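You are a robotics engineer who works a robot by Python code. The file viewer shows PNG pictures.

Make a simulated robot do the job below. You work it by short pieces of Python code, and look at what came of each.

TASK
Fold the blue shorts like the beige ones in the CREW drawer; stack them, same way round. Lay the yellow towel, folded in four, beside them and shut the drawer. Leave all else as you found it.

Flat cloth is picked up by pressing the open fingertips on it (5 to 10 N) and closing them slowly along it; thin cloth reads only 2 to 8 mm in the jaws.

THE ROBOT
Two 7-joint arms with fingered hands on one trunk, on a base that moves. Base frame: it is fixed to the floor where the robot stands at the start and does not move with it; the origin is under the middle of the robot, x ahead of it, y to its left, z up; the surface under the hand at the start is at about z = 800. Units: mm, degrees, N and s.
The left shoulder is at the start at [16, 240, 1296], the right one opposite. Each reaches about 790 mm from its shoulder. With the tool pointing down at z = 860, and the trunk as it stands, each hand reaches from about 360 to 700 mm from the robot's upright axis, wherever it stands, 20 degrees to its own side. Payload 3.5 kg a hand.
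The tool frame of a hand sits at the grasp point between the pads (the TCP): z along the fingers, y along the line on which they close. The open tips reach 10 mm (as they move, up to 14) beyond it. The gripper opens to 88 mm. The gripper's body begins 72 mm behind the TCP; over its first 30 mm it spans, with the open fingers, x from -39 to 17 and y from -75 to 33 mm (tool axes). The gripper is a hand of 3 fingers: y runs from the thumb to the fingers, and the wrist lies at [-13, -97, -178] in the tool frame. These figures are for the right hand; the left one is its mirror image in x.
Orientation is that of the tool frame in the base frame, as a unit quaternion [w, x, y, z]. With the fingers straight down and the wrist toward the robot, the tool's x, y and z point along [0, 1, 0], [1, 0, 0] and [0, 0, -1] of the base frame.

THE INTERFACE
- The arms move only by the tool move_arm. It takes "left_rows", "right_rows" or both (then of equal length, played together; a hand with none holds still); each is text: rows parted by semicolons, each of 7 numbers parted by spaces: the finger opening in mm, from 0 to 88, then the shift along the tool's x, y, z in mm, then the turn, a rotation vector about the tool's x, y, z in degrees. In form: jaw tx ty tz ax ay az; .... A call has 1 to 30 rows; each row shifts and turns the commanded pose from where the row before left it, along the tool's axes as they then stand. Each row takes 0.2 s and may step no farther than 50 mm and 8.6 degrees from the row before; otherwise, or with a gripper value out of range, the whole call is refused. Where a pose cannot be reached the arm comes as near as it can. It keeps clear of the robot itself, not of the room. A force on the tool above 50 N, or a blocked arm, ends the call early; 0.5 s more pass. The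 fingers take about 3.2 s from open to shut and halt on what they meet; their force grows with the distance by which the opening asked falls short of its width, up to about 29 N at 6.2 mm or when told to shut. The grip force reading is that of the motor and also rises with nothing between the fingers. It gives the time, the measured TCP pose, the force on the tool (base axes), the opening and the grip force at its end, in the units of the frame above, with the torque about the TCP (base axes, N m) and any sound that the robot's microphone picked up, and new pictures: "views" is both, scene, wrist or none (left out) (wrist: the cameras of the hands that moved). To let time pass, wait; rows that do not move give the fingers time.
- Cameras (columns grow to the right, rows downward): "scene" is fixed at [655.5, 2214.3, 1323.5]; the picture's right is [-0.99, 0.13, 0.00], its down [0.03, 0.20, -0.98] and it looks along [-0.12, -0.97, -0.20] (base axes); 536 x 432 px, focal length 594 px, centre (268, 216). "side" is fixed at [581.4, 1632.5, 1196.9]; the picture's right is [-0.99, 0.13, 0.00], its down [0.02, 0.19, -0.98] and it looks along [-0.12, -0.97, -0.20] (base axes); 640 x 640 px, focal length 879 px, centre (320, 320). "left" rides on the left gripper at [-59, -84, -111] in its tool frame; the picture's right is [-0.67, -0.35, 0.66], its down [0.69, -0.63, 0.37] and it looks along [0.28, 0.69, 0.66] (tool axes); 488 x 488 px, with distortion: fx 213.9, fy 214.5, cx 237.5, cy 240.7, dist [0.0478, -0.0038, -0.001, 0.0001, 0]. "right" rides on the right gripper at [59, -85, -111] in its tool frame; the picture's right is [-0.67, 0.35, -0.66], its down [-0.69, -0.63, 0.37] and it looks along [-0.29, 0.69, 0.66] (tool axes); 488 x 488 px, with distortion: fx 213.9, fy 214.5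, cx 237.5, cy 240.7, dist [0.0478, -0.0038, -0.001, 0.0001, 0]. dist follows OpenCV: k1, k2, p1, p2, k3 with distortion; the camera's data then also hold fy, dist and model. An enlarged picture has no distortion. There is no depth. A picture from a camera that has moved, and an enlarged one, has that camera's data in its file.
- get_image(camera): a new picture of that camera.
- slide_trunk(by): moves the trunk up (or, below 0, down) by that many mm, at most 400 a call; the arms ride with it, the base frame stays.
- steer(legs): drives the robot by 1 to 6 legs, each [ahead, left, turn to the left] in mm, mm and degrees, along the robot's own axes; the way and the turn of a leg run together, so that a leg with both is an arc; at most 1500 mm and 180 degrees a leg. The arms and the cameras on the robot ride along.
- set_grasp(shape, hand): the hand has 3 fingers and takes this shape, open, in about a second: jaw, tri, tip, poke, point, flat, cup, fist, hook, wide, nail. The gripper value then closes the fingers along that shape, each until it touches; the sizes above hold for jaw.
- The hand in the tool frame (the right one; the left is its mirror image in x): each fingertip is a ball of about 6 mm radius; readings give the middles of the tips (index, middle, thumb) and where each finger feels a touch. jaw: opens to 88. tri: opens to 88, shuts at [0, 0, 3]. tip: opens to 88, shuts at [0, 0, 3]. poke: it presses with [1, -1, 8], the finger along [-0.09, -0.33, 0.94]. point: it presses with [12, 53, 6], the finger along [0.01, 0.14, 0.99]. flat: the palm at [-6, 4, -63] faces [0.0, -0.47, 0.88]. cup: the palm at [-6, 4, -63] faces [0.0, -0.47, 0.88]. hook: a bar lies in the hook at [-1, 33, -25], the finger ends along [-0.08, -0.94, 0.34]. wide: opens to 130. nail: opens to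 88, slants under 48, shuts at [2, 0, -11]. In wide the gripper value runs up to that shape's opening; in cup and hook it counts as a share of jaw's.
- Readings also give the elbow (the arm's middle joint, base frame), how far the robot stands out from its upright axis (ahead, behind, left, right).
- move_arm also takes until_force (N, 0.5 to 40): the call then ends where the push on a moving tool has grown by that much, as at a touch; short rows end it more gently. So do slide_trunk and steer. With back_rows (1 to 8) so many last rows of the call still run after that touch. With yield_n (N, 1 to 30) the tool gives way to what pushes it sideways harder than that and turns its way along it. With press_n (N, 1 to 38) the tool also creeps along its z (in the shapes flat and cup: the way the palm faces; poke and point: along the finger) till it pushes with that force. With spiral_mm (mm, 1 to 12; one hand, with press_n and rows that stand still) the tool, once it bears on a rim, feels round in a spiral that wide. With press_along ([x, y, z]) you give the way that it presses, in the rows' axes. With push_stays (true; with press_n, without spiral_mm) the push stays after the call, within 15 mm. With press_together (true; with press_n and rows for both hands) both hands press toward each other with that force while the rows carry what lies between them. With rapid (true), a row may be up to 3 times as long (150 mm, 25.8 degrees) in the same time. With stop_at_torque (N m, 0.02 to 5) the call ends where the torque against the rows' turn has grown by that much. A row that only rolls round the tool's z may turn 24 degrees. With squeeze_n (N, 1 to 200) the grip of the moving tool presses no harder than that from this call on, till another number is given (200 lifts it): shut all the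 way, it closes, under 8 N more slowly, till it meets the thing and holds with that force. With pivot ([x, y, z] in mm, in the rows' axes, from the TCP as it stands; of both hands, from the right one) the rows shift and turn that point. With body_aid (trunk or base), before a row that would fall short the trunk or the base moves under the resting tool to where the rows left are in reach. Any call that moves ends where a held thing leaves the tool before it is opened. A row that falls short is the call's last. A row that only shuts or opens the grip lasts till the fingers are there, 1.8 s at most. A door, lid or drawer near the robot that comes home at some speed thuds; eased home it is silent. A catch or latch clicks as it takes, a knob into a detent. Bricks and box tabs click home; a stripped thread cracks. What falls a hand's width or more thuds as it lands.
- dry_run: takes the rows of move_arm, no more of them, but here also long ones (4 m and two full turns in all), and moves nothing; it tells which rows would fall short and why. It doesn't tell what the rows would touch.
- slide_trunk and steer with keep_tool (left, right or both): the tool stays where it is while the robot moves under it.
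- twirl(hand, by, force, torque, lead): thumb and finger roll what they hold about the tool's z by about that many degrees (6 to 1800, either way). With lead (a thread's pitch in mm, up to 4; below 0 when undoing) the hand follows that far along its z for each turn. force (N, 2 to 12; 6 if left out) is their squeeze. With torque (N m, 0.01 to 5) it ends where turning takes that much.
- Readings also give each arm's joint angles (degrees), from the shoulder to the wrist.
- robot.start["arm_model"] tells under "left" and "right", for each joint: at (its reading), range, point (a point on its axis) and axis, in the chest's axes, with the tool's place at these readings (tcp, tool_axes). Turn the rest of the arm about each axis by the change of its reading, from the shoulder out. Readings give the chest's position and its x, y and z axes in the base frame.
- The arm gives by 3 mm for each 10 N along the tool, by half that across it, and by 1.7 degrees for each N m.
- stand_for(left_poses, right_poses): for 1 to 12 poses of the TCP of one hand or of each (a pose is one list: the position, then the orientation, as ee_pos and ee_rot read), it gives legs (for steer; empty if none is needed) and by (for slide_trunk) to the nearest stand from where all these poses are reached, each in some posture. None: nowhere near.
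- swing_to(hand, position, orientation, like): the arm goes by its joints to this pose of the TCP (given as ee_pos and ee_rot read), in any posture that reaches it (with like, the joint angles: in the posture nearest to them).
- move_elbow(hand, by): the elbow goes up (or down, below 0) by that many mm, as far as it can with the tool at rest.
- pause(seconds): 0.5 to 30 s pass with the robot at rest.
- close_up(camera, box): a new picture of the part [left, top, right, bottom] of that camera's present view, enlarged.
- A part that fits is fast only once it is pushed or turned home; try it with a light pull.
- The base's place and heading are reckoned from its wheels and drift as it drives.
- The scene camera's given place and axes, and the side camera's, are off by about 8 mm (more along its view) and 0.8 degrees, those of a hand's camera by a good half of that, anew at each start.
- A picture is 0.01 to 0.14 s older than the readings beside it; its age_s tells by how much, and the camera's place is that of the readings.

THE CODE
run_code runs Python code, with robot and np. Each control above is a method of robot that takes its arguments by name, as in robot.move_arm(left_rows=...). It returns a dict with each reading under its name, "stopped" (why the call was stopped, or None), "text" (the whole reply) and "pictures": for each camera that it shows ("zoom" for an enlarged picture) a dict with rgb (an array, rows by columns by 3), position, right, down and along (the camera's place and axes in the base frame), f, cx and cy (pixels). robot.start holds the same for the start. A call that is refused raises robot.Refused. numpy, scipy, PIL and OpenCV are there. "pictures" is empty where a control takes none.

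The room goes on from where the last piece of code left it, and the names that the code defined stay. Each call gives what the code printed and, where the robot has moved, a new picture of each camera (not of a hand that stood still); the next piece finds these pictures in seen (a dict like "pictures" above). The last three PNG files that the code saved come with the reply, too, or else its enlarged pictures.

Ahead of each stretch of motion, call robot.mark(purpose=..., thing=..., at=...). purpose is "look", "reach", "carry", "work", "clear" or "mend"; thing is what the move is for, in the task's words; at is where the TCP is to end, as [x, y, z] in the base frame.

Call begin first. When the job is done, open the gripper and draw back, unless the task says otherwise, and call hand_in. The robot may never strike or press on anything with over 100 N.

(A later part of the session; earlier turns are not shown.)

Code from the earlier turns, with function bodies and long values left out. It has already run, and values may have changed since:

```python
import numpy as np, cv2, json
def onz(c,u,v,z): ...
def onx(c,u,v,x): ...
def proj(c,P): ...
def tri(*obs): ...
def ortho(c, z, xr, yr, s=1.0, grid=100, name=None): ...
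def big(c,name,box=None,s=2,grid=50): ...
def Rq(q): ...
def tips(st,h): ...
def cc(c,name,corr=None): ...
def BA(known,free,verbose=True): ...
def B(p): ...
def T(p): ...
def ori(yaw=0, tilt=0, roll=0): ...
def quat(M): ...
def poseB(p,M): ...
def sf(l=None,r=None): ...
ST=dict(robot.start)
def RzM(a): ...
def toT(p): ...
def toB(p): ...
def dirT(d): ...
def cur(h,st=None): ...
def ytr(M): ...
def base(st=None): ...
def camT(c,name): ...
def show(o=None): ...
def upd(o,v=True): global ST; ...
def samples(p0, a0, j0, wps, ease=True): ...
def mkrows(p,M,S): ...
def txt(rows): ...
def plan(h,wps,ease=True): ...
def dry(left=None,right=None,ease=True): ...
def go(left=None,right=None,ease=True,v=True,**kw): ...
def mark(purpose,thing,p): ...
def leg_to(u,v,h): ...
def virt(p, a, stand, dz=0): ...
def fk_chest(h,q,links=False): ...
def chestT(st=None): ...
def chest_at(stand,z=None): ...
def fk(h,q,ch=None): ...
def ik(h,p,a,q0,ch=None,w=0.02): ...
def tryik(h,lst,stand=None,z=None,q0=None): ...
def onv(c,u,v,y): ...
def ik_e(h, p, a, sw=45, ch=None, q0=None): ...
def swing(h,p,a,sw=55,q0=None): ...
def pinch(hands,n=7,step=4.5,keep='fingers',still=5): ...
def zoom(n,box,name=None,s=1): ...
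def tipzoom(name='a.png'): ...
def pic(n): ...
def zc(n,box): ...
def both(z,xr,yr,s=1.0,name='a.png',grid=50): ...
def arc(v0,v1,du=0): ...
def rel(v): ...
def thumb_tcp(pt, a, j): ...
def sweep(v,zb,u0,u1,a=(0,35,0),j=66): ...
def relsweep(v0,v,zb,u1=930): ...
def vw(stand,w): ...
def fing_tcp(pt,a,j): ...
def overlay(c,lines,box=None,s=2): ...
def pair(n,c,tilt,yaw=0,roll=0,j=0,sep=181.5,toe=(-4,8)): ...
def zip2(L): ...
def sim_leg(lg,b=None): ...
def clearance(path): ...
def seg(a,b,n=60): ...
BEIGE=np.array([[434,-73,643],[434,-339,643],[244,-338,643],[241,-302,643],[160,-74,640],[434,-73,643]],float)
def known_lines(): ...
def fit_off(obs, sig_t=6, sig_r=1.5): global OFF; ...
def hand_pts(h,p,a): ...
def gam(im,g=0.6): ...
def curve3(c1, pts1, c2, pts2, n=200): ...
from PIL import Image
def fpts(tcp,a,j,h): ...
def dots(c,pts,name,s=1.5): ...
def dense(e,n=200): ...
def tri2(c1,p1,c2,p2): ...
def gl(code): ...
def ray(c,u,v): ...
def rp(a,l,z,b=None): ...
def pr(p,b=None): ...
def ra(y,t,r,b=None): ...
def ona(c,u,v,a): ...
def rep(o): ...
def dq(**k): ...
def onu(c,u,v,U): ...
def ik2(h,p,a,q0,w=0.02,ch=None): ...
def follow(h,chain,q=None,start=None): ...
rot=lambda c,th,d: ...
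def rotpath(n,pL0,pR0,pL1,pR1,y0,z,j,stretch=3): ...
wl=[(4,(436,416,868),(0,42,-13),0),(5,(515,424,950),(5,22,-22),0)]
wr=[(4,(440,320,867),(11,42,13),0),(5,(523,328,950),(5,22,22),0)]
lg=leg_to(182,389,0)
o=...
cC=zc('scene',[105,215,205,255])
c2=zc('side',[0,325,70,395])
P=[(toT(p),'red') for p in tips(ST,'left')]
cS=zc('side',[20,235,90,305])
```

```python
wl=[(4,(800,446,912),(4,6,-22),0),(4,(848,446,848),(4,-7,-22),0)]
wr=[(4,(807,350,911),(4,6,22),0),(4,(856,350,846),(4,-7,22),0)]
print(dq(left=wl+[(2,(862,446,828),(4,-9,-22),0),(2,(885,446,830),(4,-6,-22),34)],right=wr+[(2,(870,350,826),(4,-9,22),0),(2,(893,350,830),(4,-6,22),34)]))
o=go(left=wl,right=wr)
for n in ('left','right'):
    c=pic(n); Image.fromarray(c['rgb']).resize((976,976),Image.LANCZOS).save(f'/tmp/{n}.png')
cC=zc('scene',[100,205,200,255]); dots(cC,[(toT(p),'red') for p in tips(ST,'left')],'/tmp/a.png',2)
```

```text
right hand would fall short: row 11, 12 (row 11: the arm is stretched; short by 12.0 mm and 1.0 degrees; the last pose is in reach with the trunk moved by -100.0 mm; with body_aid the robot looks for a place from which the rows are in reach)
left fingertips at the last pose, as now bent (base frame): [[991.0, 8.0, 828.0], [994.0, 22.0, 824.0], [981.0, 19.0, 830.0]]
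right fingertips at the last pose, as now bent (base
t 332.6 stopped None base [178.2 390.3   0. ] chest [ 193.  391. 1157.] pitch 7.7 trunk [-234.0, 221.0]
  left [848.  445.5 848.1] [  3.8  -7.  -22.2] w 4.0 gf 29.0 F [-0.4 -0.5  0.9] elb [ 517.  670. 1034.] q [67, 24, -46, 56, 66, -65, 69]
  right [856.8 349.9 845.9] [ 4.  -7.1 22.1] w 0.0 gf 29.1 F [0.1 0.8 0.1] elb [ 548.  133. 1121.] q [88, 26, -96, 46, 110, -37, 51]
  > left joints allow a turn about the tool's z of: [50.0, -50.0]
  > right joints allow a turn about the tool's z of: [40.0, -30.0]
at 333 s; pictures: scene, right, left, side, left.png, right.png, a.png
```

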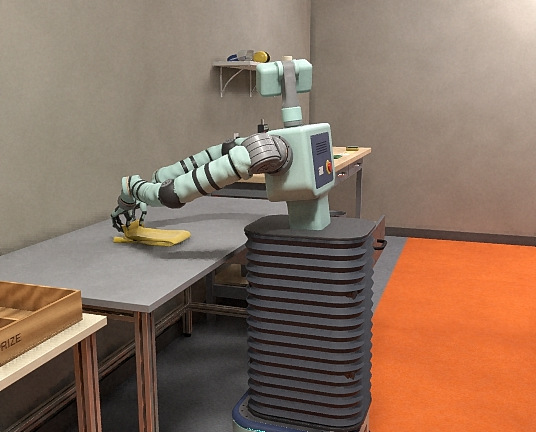

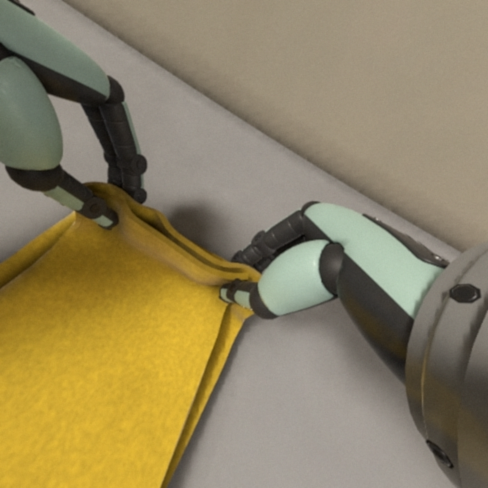

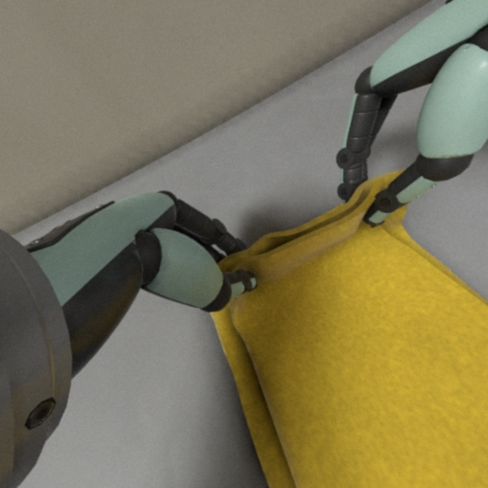

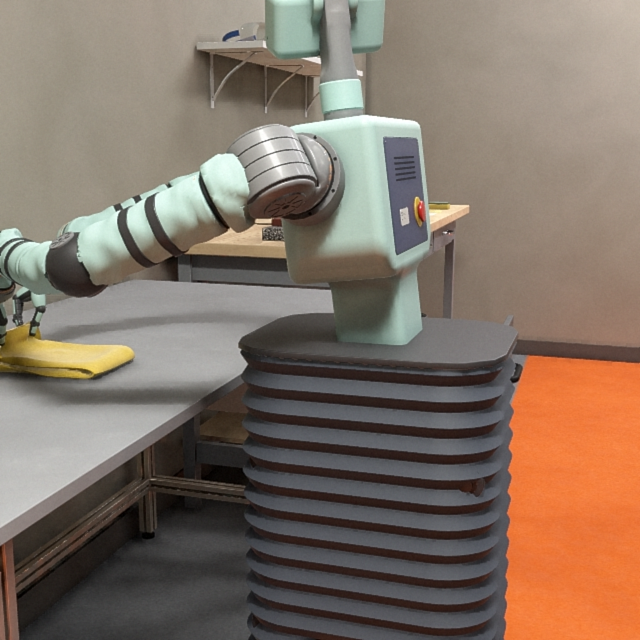

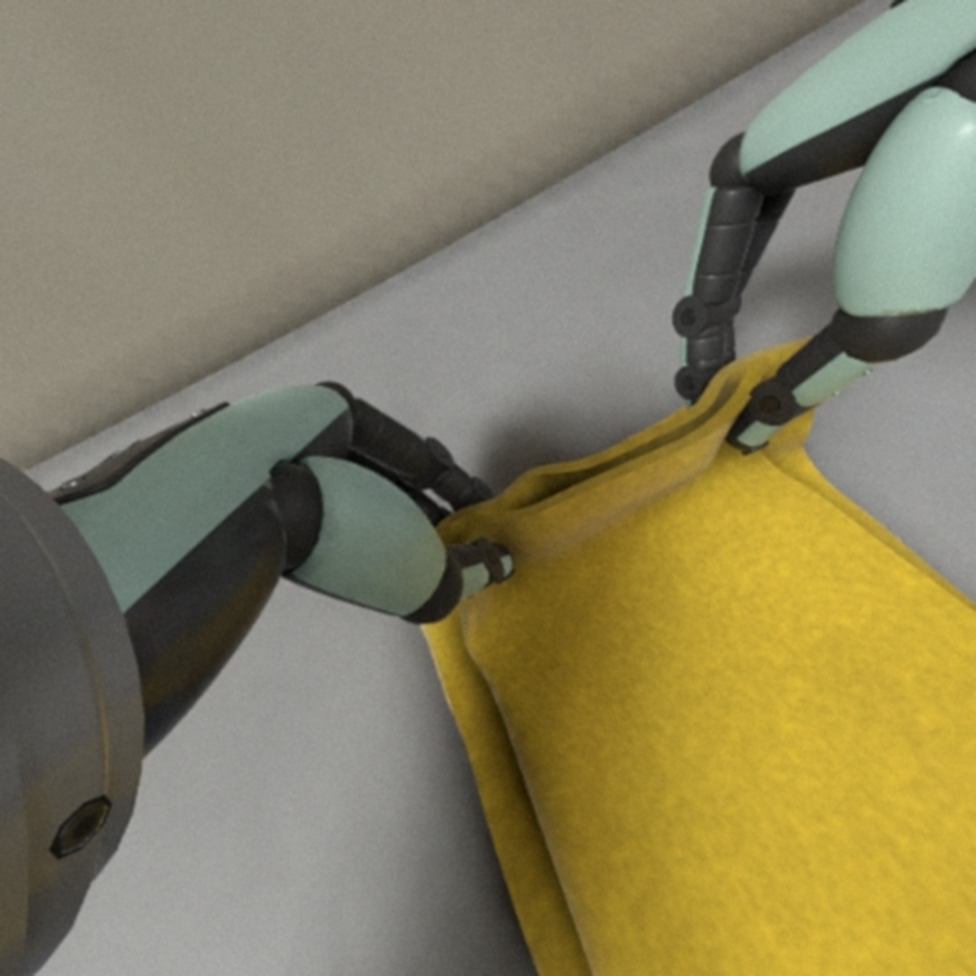

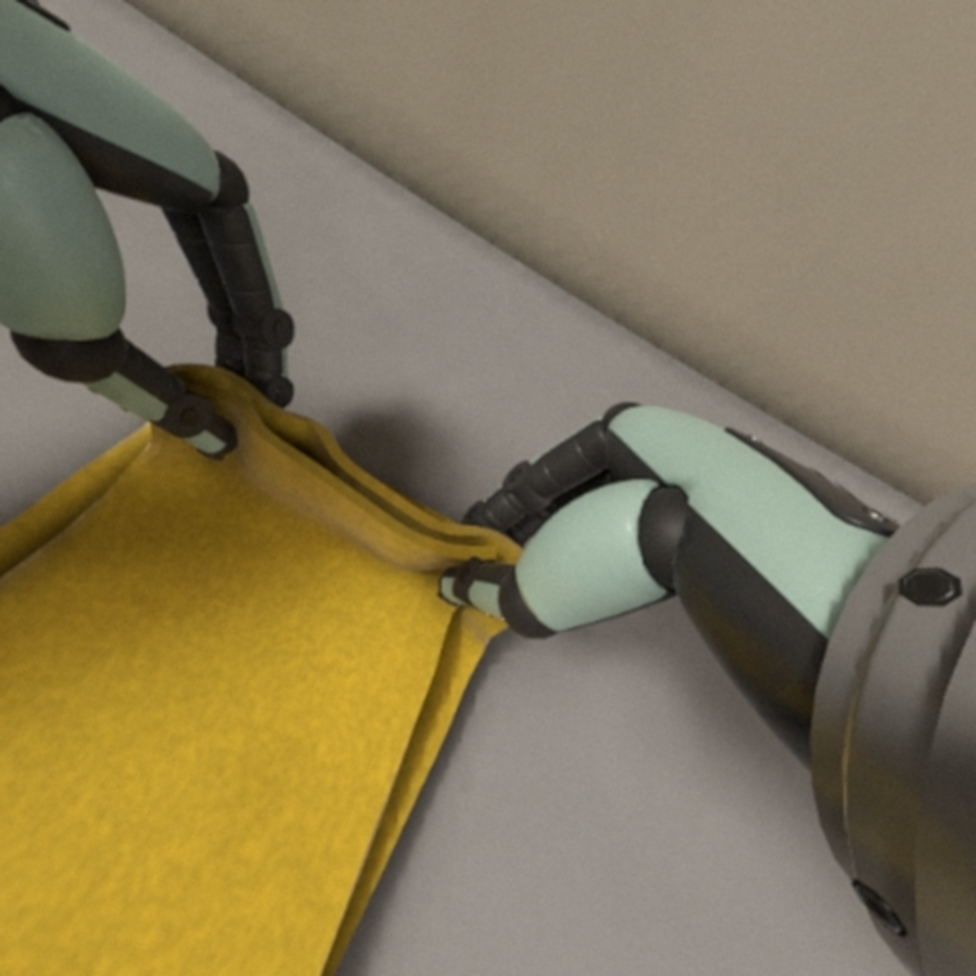

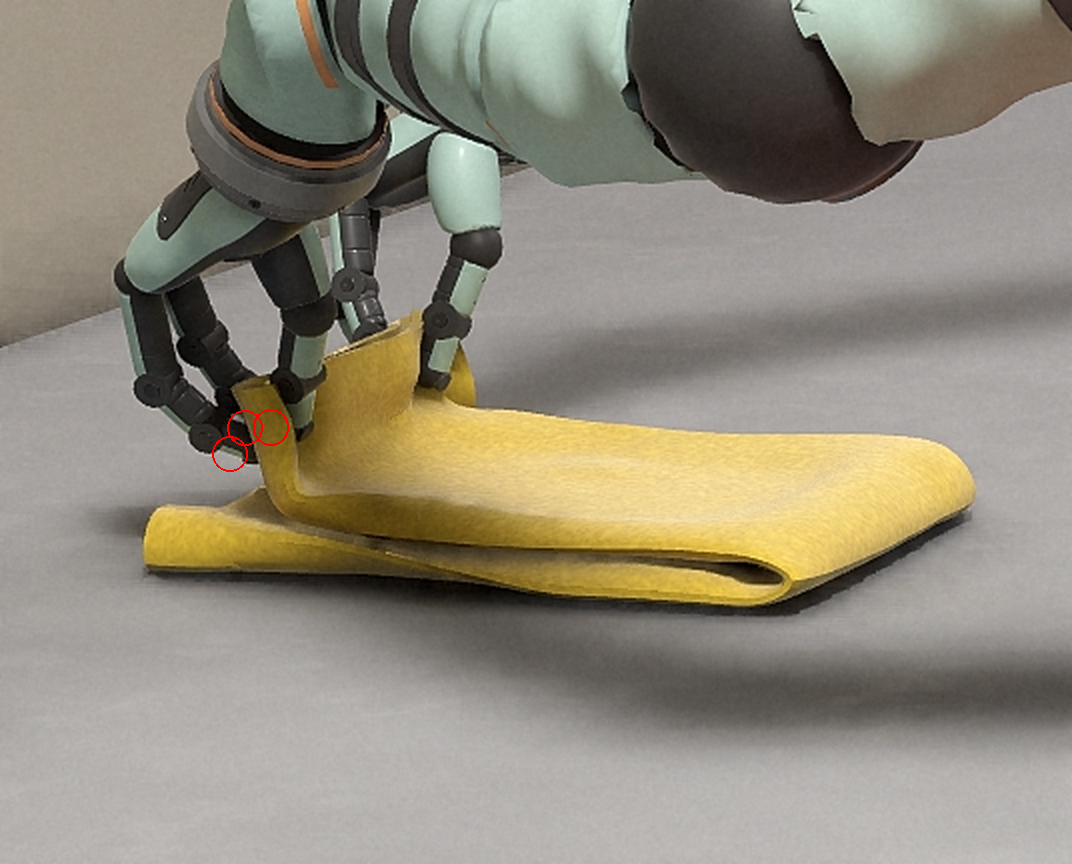

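```python
cL=pic('left'); cR=pic('right')
print('lower left edge',[np.round(onz(cL,u/2,v/2,814)) for u,v in ((425,630),(480,790),(540,975))],[np.round(onz(cR,u/2,v/2,818)) for u,v in ((0,527),(100,460))])
print('top left edge',[np.round(onz(cL,u/2,v/2,z)) for u,v,z in ((470,655,835),(530,800,830),(590,975,828))])
print('right edges inner',[np.round(onz(cR,u/2,v/2,z)) for u,v,z in ((470,690,825),(400,840,818),(335,975,816))],'outer',[np.round(onz(cR,u/2,v/2,z)) for u,v,z in ((435,680,830),(385,820,824))])
print(np.round(onz(cL,890/2,520/2,815)))
wl=[(4,(855,457,834),(4,-9,-22),0)]; wr=[(4,(863,361,830),(4,-9,22),0)]
rl=[(4,(870,457,836),(4,-4,-22),32),(4,(878,460,880),(4,4,-18),44)]; rr=[(4,(877,361,833),(4,-3,22),32),(4,(884,358,880),(4,6,18),44)]
print(dq(left=wl+rl,right=wr+rr))
```

```text
lower left edge [array([847., 487., 814.]), array([790., 483., 814.]), array([749., 481., 814.])] [array([795., 480., 818.]), array([827., 482., 818.])]
top left edge [array([824., 467., 835.]), array([782., 465., 830.]), array([748., 465., 828.])]
right edges inner [array([829., 325., 825.]), array([785., 324., 818.]), array([757., 324., 816.])] outer [array([824., 338., 830.]), array([787., 331., 824.])]
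[812. 322. 815.]
OK
at 333 s; pictures: scene, side
```

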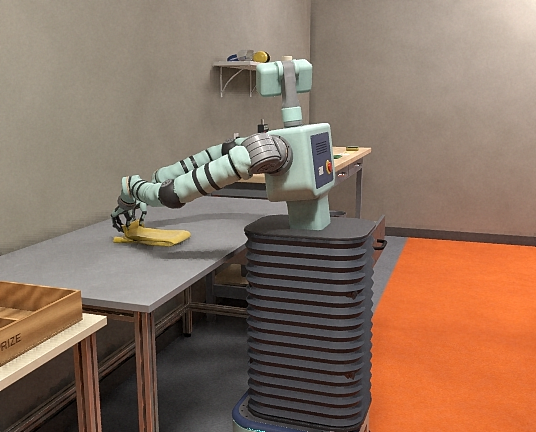

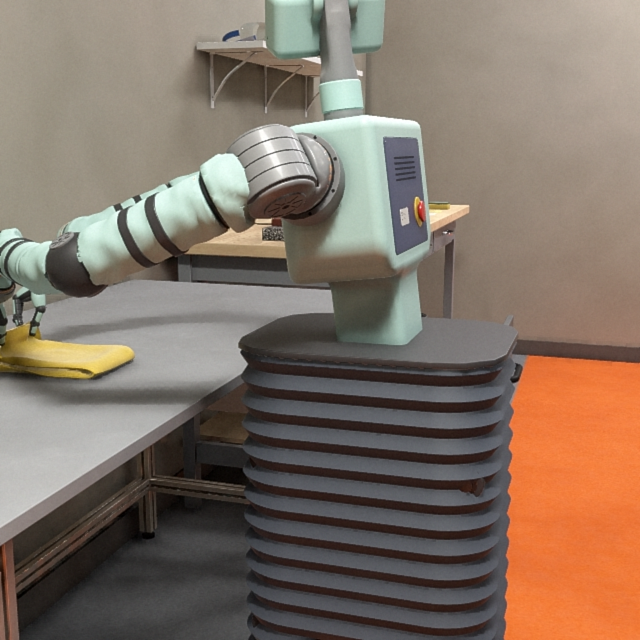

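```python
wl=[(3,(846,455,885),(5,-7,-22),0),(2,(849,465,878),(6,-8,-22),0),(4,(855,464,835),(6,-9,-22),0)]
wr=[(3,(855,359,884),(5,-7,22),0),(2,(859,369,876),(6,-8,22),0),(4,(865,368,831),(6,-9,22),0)]
print(dq(left=wl,right=wr))
o=go(left=wl,right=wr)
for n in ('left','right'):
    c=pic(n); Image.fromarray(c['rgb']).resize((976,976),Image.LANCZOS).save(f'/tmp/{n}.png')
cC=zc('scene',[100,205,200,255]); dots(cC,[],'/tmp/a.png',2)
```

```text
OK
t 335.0 stopped None base [178.2 390.3   0. ] chest [ 193.  391. 1157.] pitch 7.7 trunk [-234.0, 221.0]
  left [855.2 464.6 835.2] [  6.1  -8.8 -21.9] w 3.3 gf 28.8 F [-0.5 -1.9 -0.1] elb [ 518.  668. 1033.] q [67, 23, -44, 52, 67, -64, 66]
  right [866.6 368.7 830.5] [ 6.2 -8.8 21.8] w 0.0 gf 28.9 F [ 0.1 -0.2  1.9] elb [ 540.  195. 1089.] q [84, 13, -84, 22, 118, -46, 33]
  > left joints allow a turn about the tool's z of: [40.0, -40.0]
  > right joints allow a turn about the tool's z of: [10.0, 0.0]
at 335 s; pictures: scene, right, left, side, left.png, right.png, a.png
```

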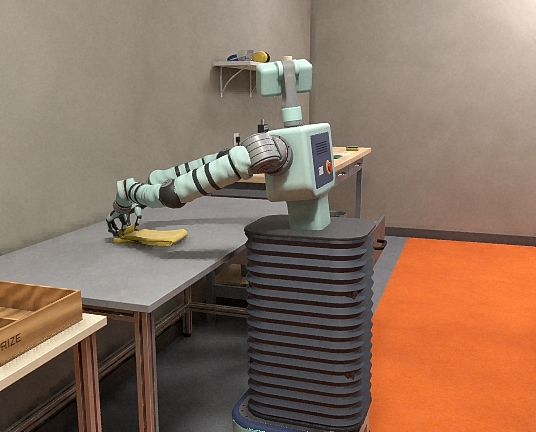

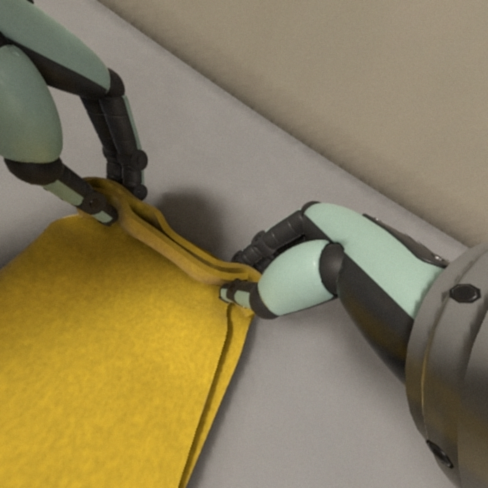

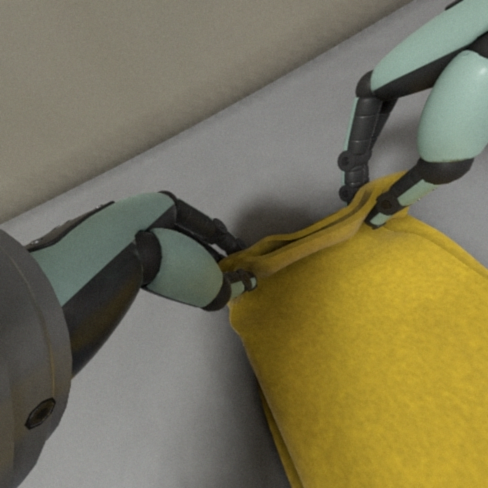

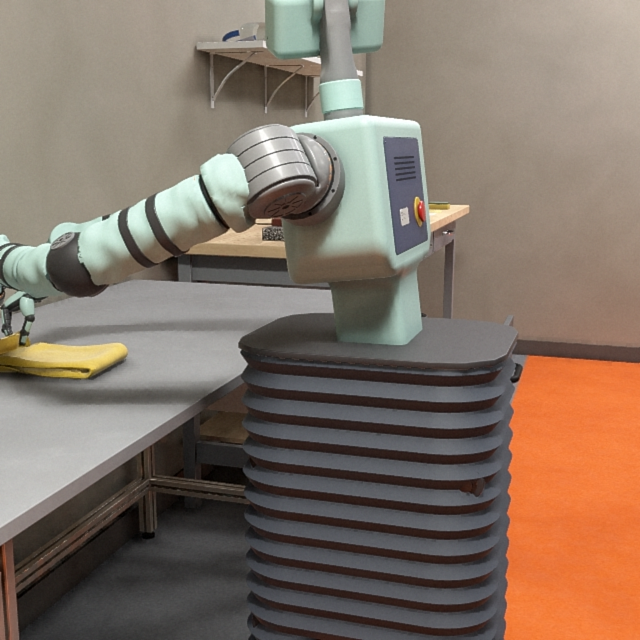

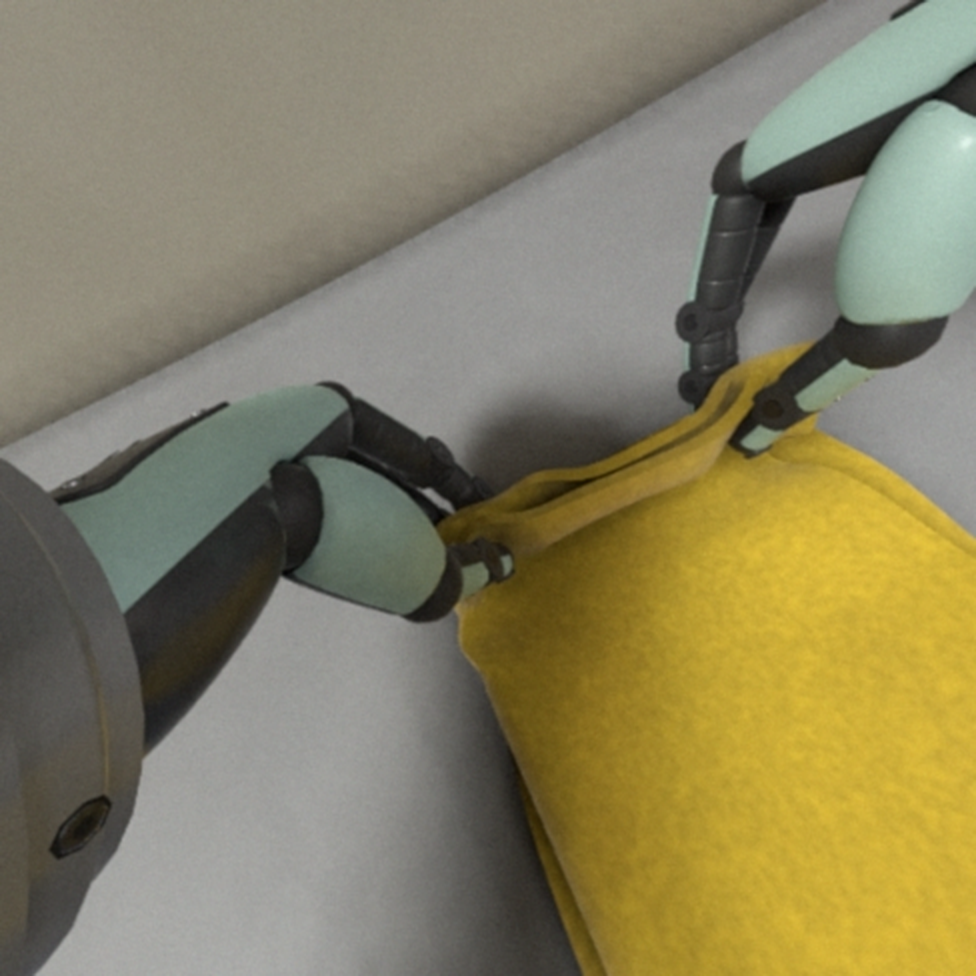

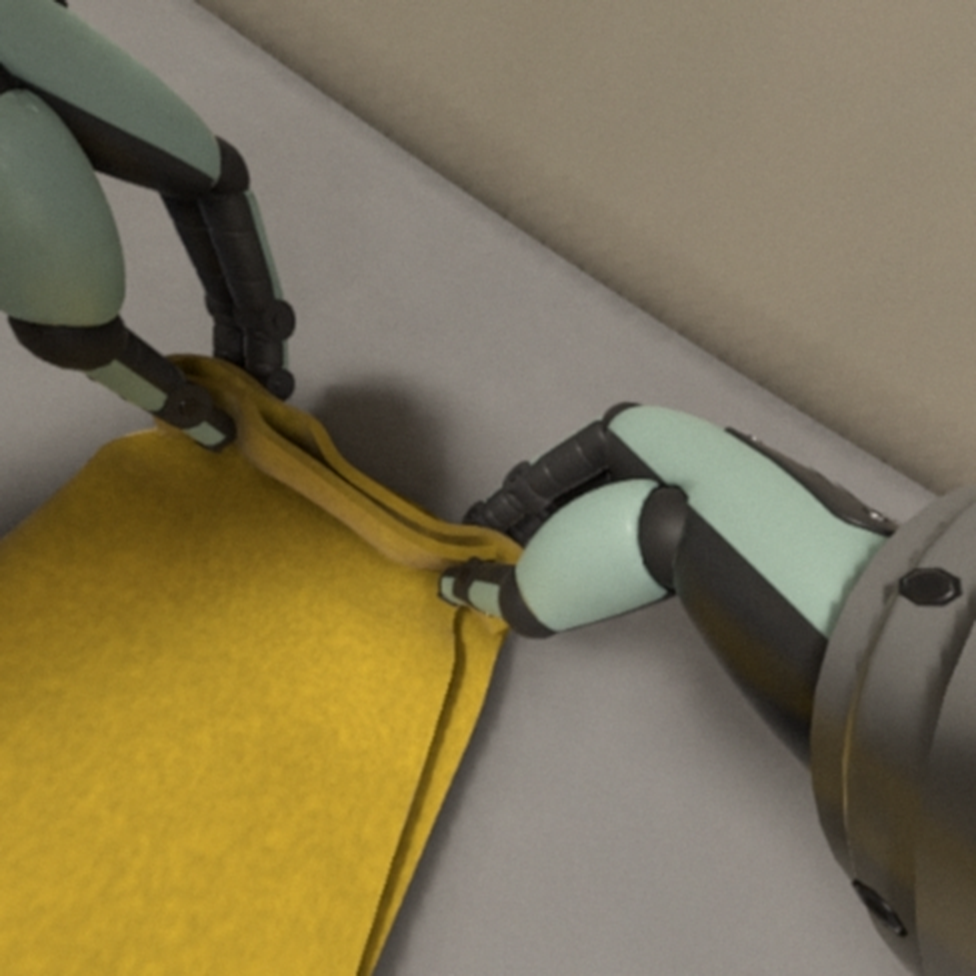

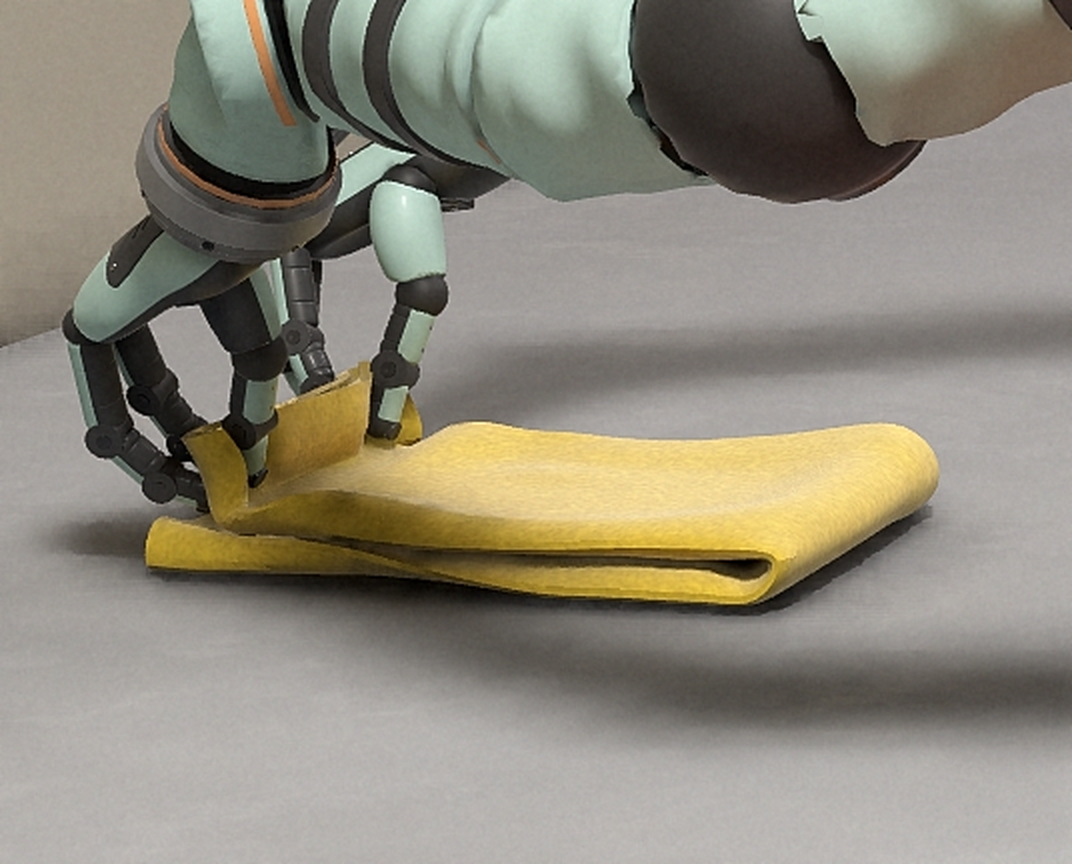

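```python
wl=[(4,(871,465,838),(6,-3,-22),34),(3,(878,470,880),(6,4,-18),46),(6,(740,560,930),(0,10,-15),50)]
wr=[(4,(881,369,834),(6,-1,22),34),(3,(887,366,878),(6,7,18),46),(6,(730,385,900),(3,4,0),34)]
print(dq(left=wl,right=wr))
mark('clear','yellow towel',wr[-1][1])
o=go(left=wl,right=wr)
for n in ('left','right'):
    c=pic(n); Image.fromarray(c['rgb']).resize((976,976),Image.LANCZOS).save(f'/tmp/{n}.png')
cC=zc('scene',[100,205,200,255]); dots(cC,[],'/tmp/a.png',2)
print(BEIGE)
```

```text
OK
t 338.7 stopped None base [178.2 390.3   0. ] chest [ 192.  392. 1157.] pitch 7.6 trunk [-234.0, 221.0]
  left [739.4 560.5 931.4] [  0.1   9.8 -14.8] w 50.2 gf 0.0 F [0.9 0.4 1.7] elb [ 432.  839. 1048.] q [50, 56, -42, 112, 57, -74, 87]
  right [727.6 385.2 900.8] [2.9 3.8 0.2] w 33.3 gf 0.2 F [ 1.   1.2 -1.3] elb [ 537.  168. 1268.] q [117, 27, -121, 96, 70, -56, 129]
  > left joints allow a turn about the tool's z of: [280.0, -60.0]
  > right joints allow a turn about the tool's z of: [80.0, -140.0]
[[ 434.  -73.  643.]
 [ 434. -339.  643.]
 [ 244. -338.  643.]
 [ 241. -302.  643.]
 [ 160.  -74.  640.]
 [ 434.  -73.  643.]]
at 339 s; pictures: scene, right, left, side, left.png, right.png, a.png
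```

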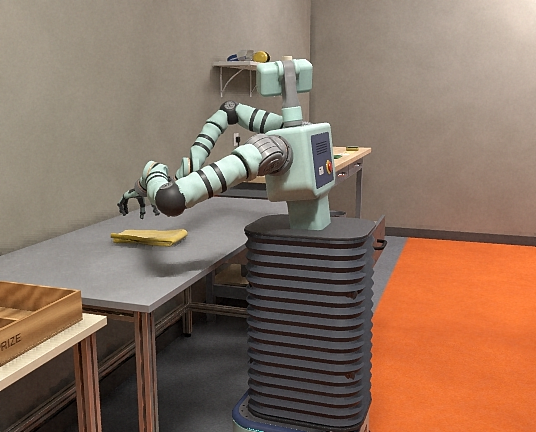

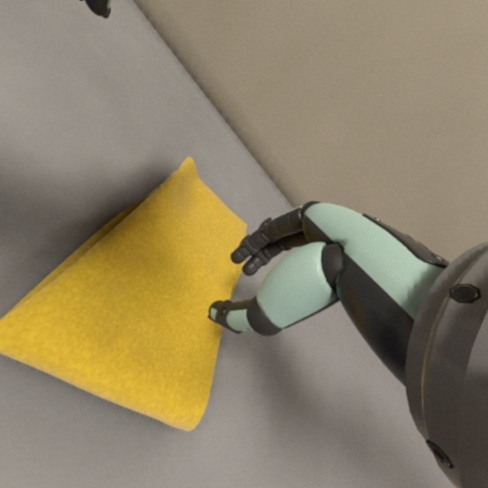

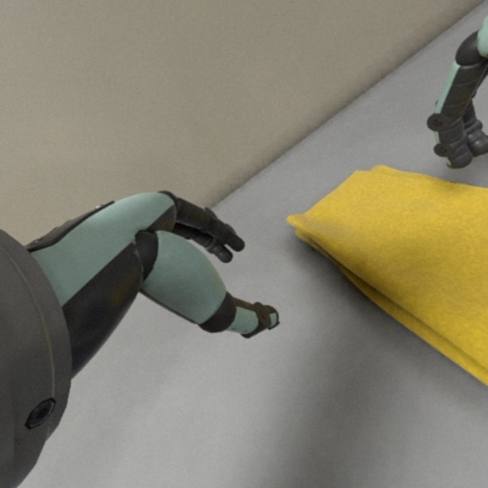

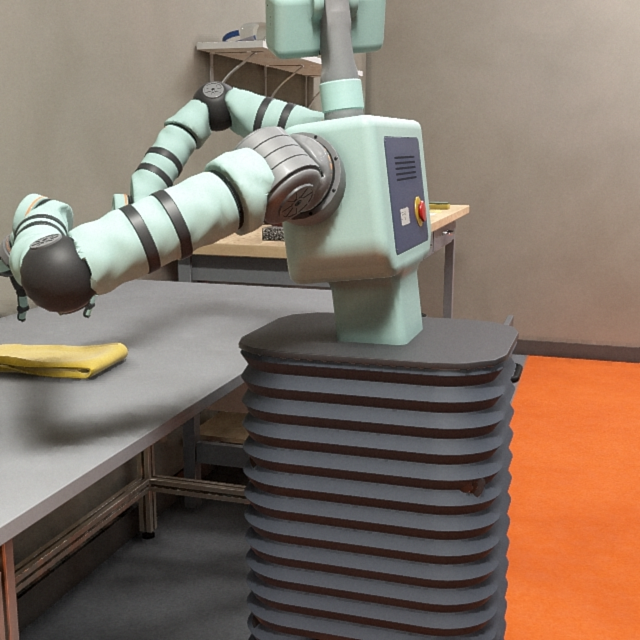

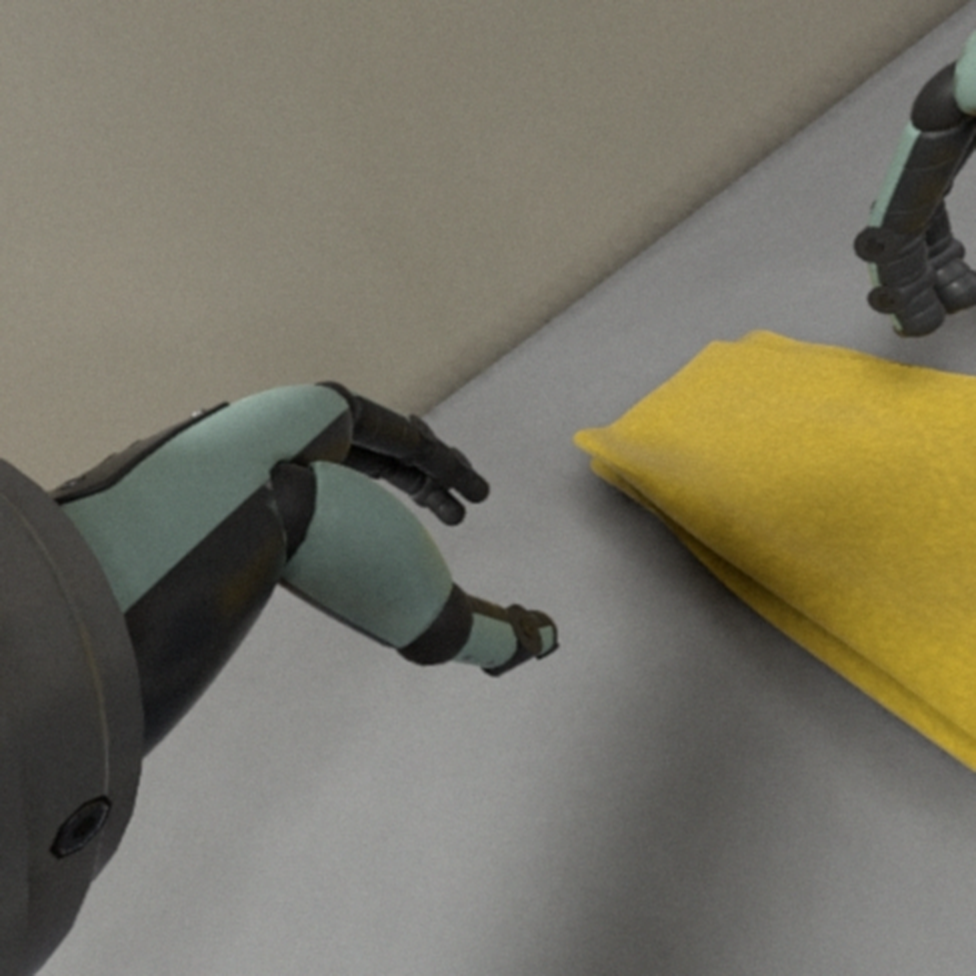

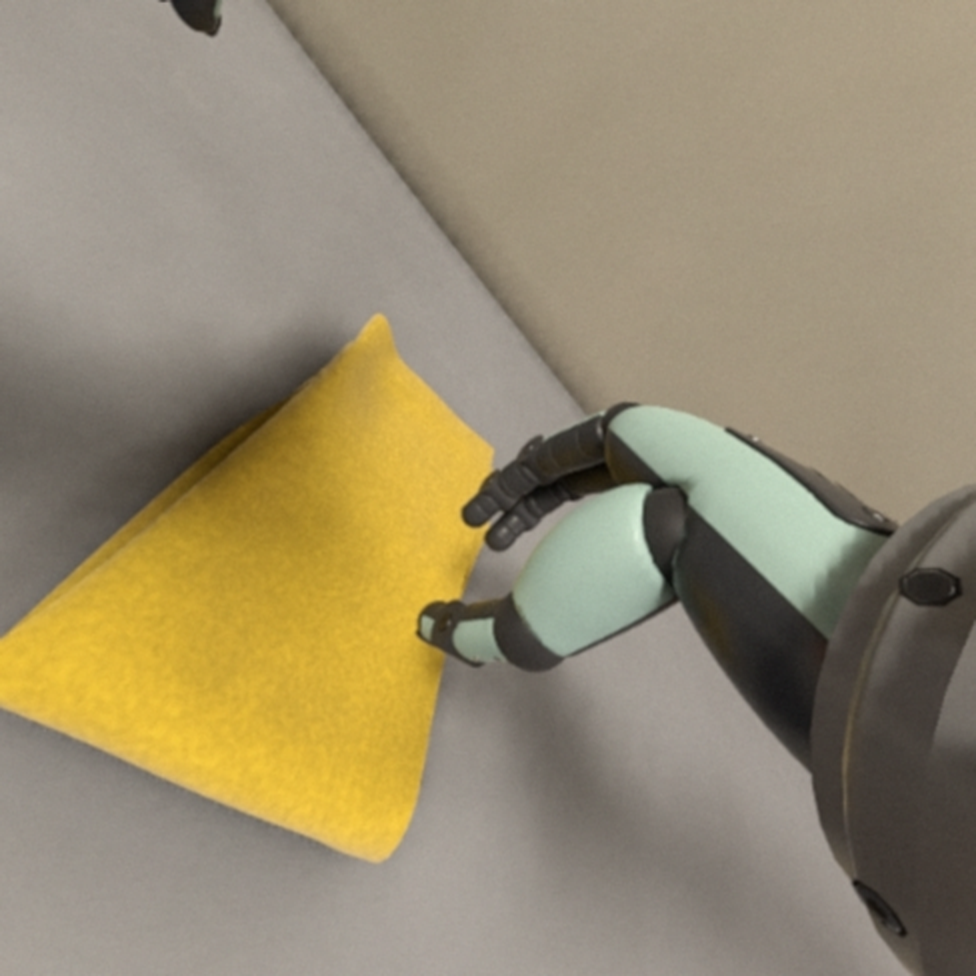

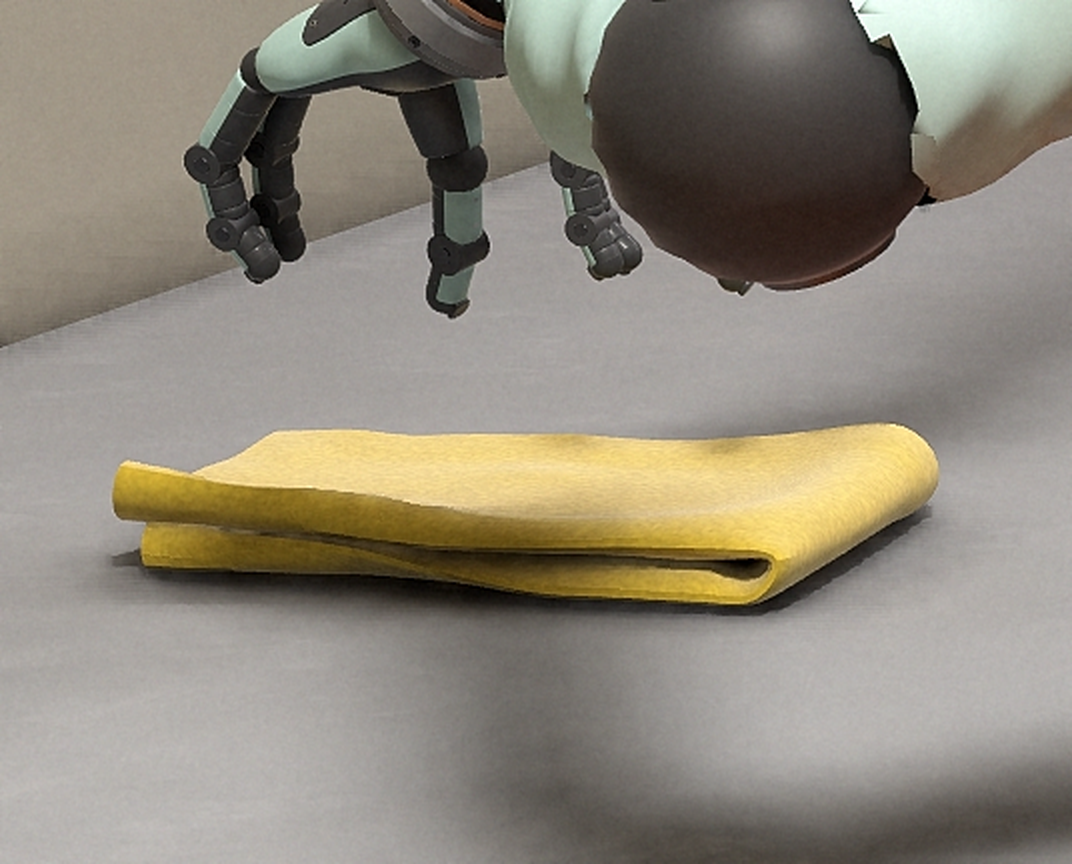

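```python
cL=pic('left'); cR=pic('right')
print('far L',tri2(cL,(575/2,437/2),cR,(380/2,315/2)))
print('far R top',tri2(cL,(715/2,342/2),cR,(492/2,450/2)), onz(cL,762/2,331/2,818))
for u,v,z in ((378,862,820),(200,795,818),(0,708,816),(0,640,822),(130,525,810),(250,420,810),(420,780,825),(445,660,820),(470,570,818)): print('R',(u,v),np.round(onz(cR,u/2,v/2,z)))
for u,v,z in ((976,775,808),(760,620,808),(595,470,808),(976,377,820)): print('L',(u,v),np.round(onz(cL,u/2,v/2,z)))
print('scene fold L',onz(cC,778/2,575/2,812),'R',onz(cC,938/2,470/2,818))
```

```text
far L (array([884.20464217, 491.46402844, 836.61915973]), np.float64(1.2001019914153304))
far R top (array([897.8264095 , 370.12636203, 824.32659119]), np.float64(0.1608350933016835)) [886.1015625  344.41033084 818.        ]
R (378, 862) [664. 321. 820.]
R (200, 795) [652. 392. 818.]
R (0, 708) [646. 452. 816.]
R (0, 640) [656. 466. 822.]
R (130, 525) [703. 475. 810.]
R (250, 420) [775. 485. 810.]
R (420, 780) [692. 320. 825.]
R (445, 660) [744. 330. 820.]
R (470, 570) [802. 338. 818.]
L (976, 775) [660. 472. 808.]
L (760, 620) [729. 485. 808.]
L (595, 470) [873. 492. 808.]
L (976, 377) [771. 336. 820.]
scene fold L [653.65587156 444.50317484 812.        ] R [660.01005467 311.03374594 818.        ]
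at 339 s; pictures: none, as the robot has not moved
```

```python
aP=(4,4,0)
wr=[(5,fing_tcp((693,398,826),aP,60),aP,60)]
wl=[(5,rp(450,270,960),(0,20,-10),50)]
print(dq(left=wl,right=wr))
# the grip as seen from the next stand
aG=(2,52,0)
nxt=[(5,fing_tcp((462,396,819),(2,36,0),60),(2,36,0),60),(4,fing_tcp((430,396,819),aG,60),aG,60),(4,fing_tcp((427,396,822),aG,14),aG,0),(6,(400,396,1080),(0,20,0),0)]
st=(-45,400,0)
print(dq(right=wr+vw(st,nxt)))
```

```text
OK
OK
at 339 s; pictures: scene, side
```

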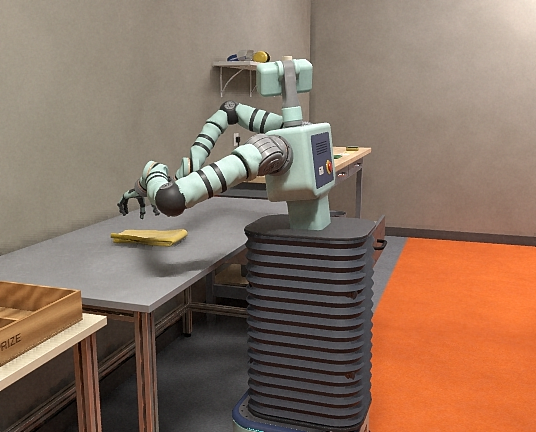

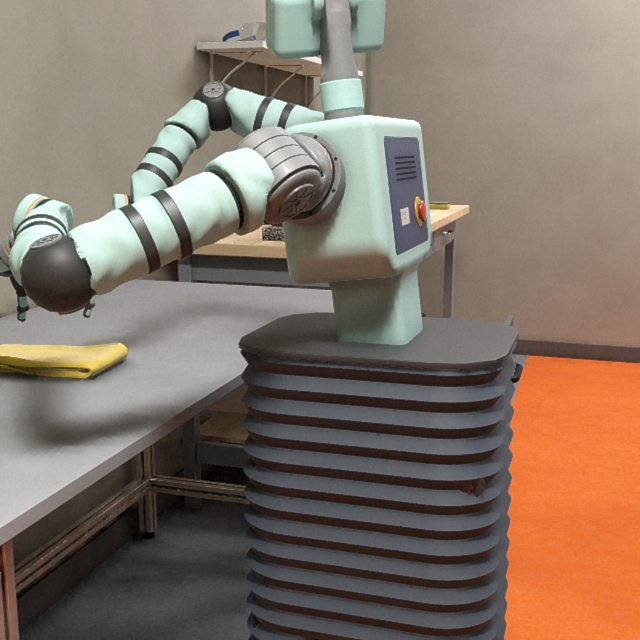

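```python
mark('work','yellow towel: slide it to the table edge',(410,396,800))
o=go(left=wl,right=wr)
o=go(right=[(2,cur('right')[0]+np.array([0,0,-5]),None,60),(3,None,None,60)],ease=None,press_n=6,push_stays=True)
print([np.round(toT(p),1) for p in tips(ST,'right')])
cC=zc('scene',[100,205,200,255]); dots(cC,[],'/tmp/a.png',2)
```

```text
t 340.2 stopped None base [178.2 390.3   0. ] chest [ 191.  392. 1158.] pitch 7.5 trunk [-234.0, 221.0]
  left [628.2 659.1 959.6] [  0.2  19.6 -10.4] w 50.2 gf 0.1 F [ 0.7 -0.   2. ] elb [ 298.  925. 1123.] q [20, 85, -25, 139, 41, -61, 96]
  right [657.4 395.2 826.8] [ 3.9  4.3 -0.2] w 58.4 gf 0.0 F [ 0.5  0.4 -0.7] elb [ 549.  178. 1208.] q [107, 22, -120, 104, 60, -70, 148]
  > left joints allow a turn about the tool's z of: [30.0, -50.0]
  > right joints allow a turn about the tool's z of: [40.0, -230.0]
t 341.3 stopped None base [178.1 390.2   0. ] chest [ 190.  393. 1158.] pitch 7.5 trunk [-234.0, 221.0]
  left [628.1 660.  959.8] [  0.2  20.  -10.2] w 50.2 gf 0.0 F [1.3 0.2 2.1] elb [ 298.  925. 1122.] q [20, 85, -25, 139, 41, -61, 96]
  right [658.  395.4 817.5] [ 3.9  4.7 -0.2] w 58.4 gf 0.0 F [-0.3  1.6  5.1] elb [ 550.  178. 1199.] q [105, 22, -120, 103, 58, -71, 148]
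  > left_mean force: [1.05, -0.54, 2.09]
  > right_mean force: [0.83, 1.47, 4.05]
  > right_still pressing with: 6
  > right joints allow a turn about the tool's z of: [40.0, -230.0]
[array([692.7, 402.3, 817.2]), array([694.7, 388.4, 817.6]), array([622.7, 393. , 811.4])]
at 341 s; pictures: scene, right, left, side, a.png
```

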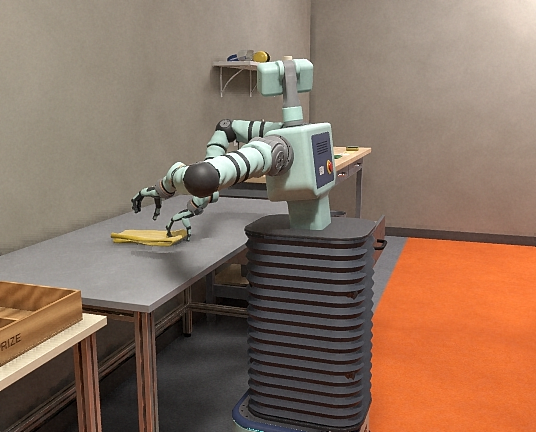

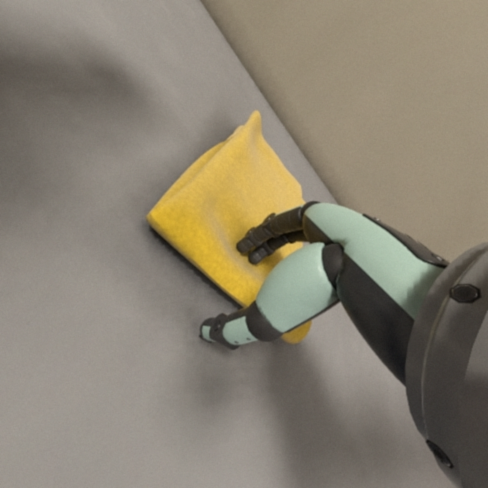

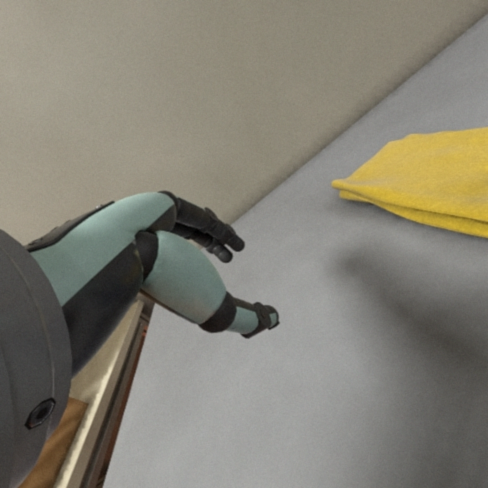

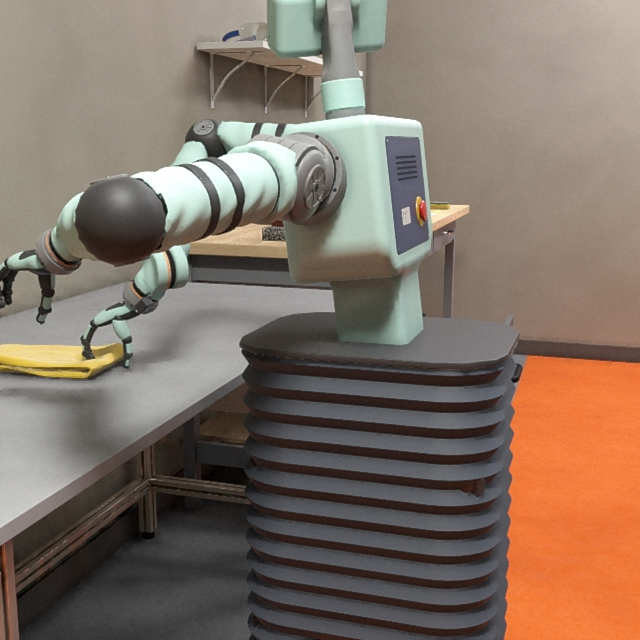

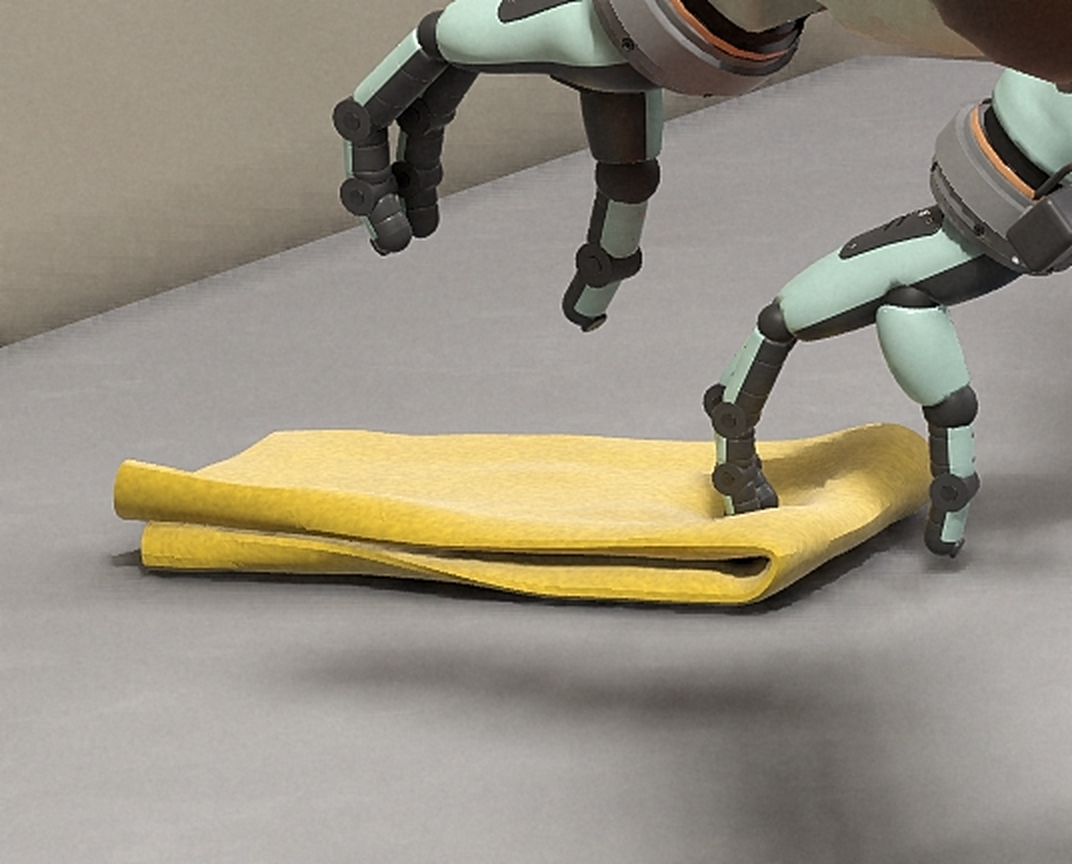

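```python
lg=leg_to(-50,390,0); print(lg,clearance(sim_leg(lg)))
o=robot.steer(legs=[lg]); upd(o)
print([np.round(toT(p),1) for p in tips(ST,'right')])
c=pic('right'); Image.fromarray(overlay(c,known_lines())).save('/tmp/right.png')
cC=zc('side',[70,310,270,420]); dots(cC,[(toT(p),'red') for p in tips(ST,'right')],'/tmp/a.png',1.6)
```

```text
[-228.08358281573183, -0.17108646754705267, -0.028308174627378113] (72, 80)
t 349.8 stopped None base [-4.720e+01  3.904e+02 -2.000e-01] chest [ -36.  392. 1158.] pitch 7.5 trunk [-235.0, 220.0]
  left [403.1 658.1 959.7] [  0.1  20.  -10.2] w 50.2 gf 0.0 F [ 0.1 -0.2  0.9] elb [  73.  924. 1122.] q [20, 85, -25, 139, 41, -61, 96]
  right [432.4 393.7 817.3] [ 3.8  4.6 -0.2] w 60.1 gf 0.0 F [-1.4  0.6  6.1] elb [ 324.  178. 1199.] q [105, 22, -120, 103, 58, -71, 148]
[array([466.8, 400.5, 816.9]), array([469. , 386.5, 817.3]), array([397. , 391.3, 811.3])]
at 350 s; pictures: scene, right, left, side, right.png, a.png
```

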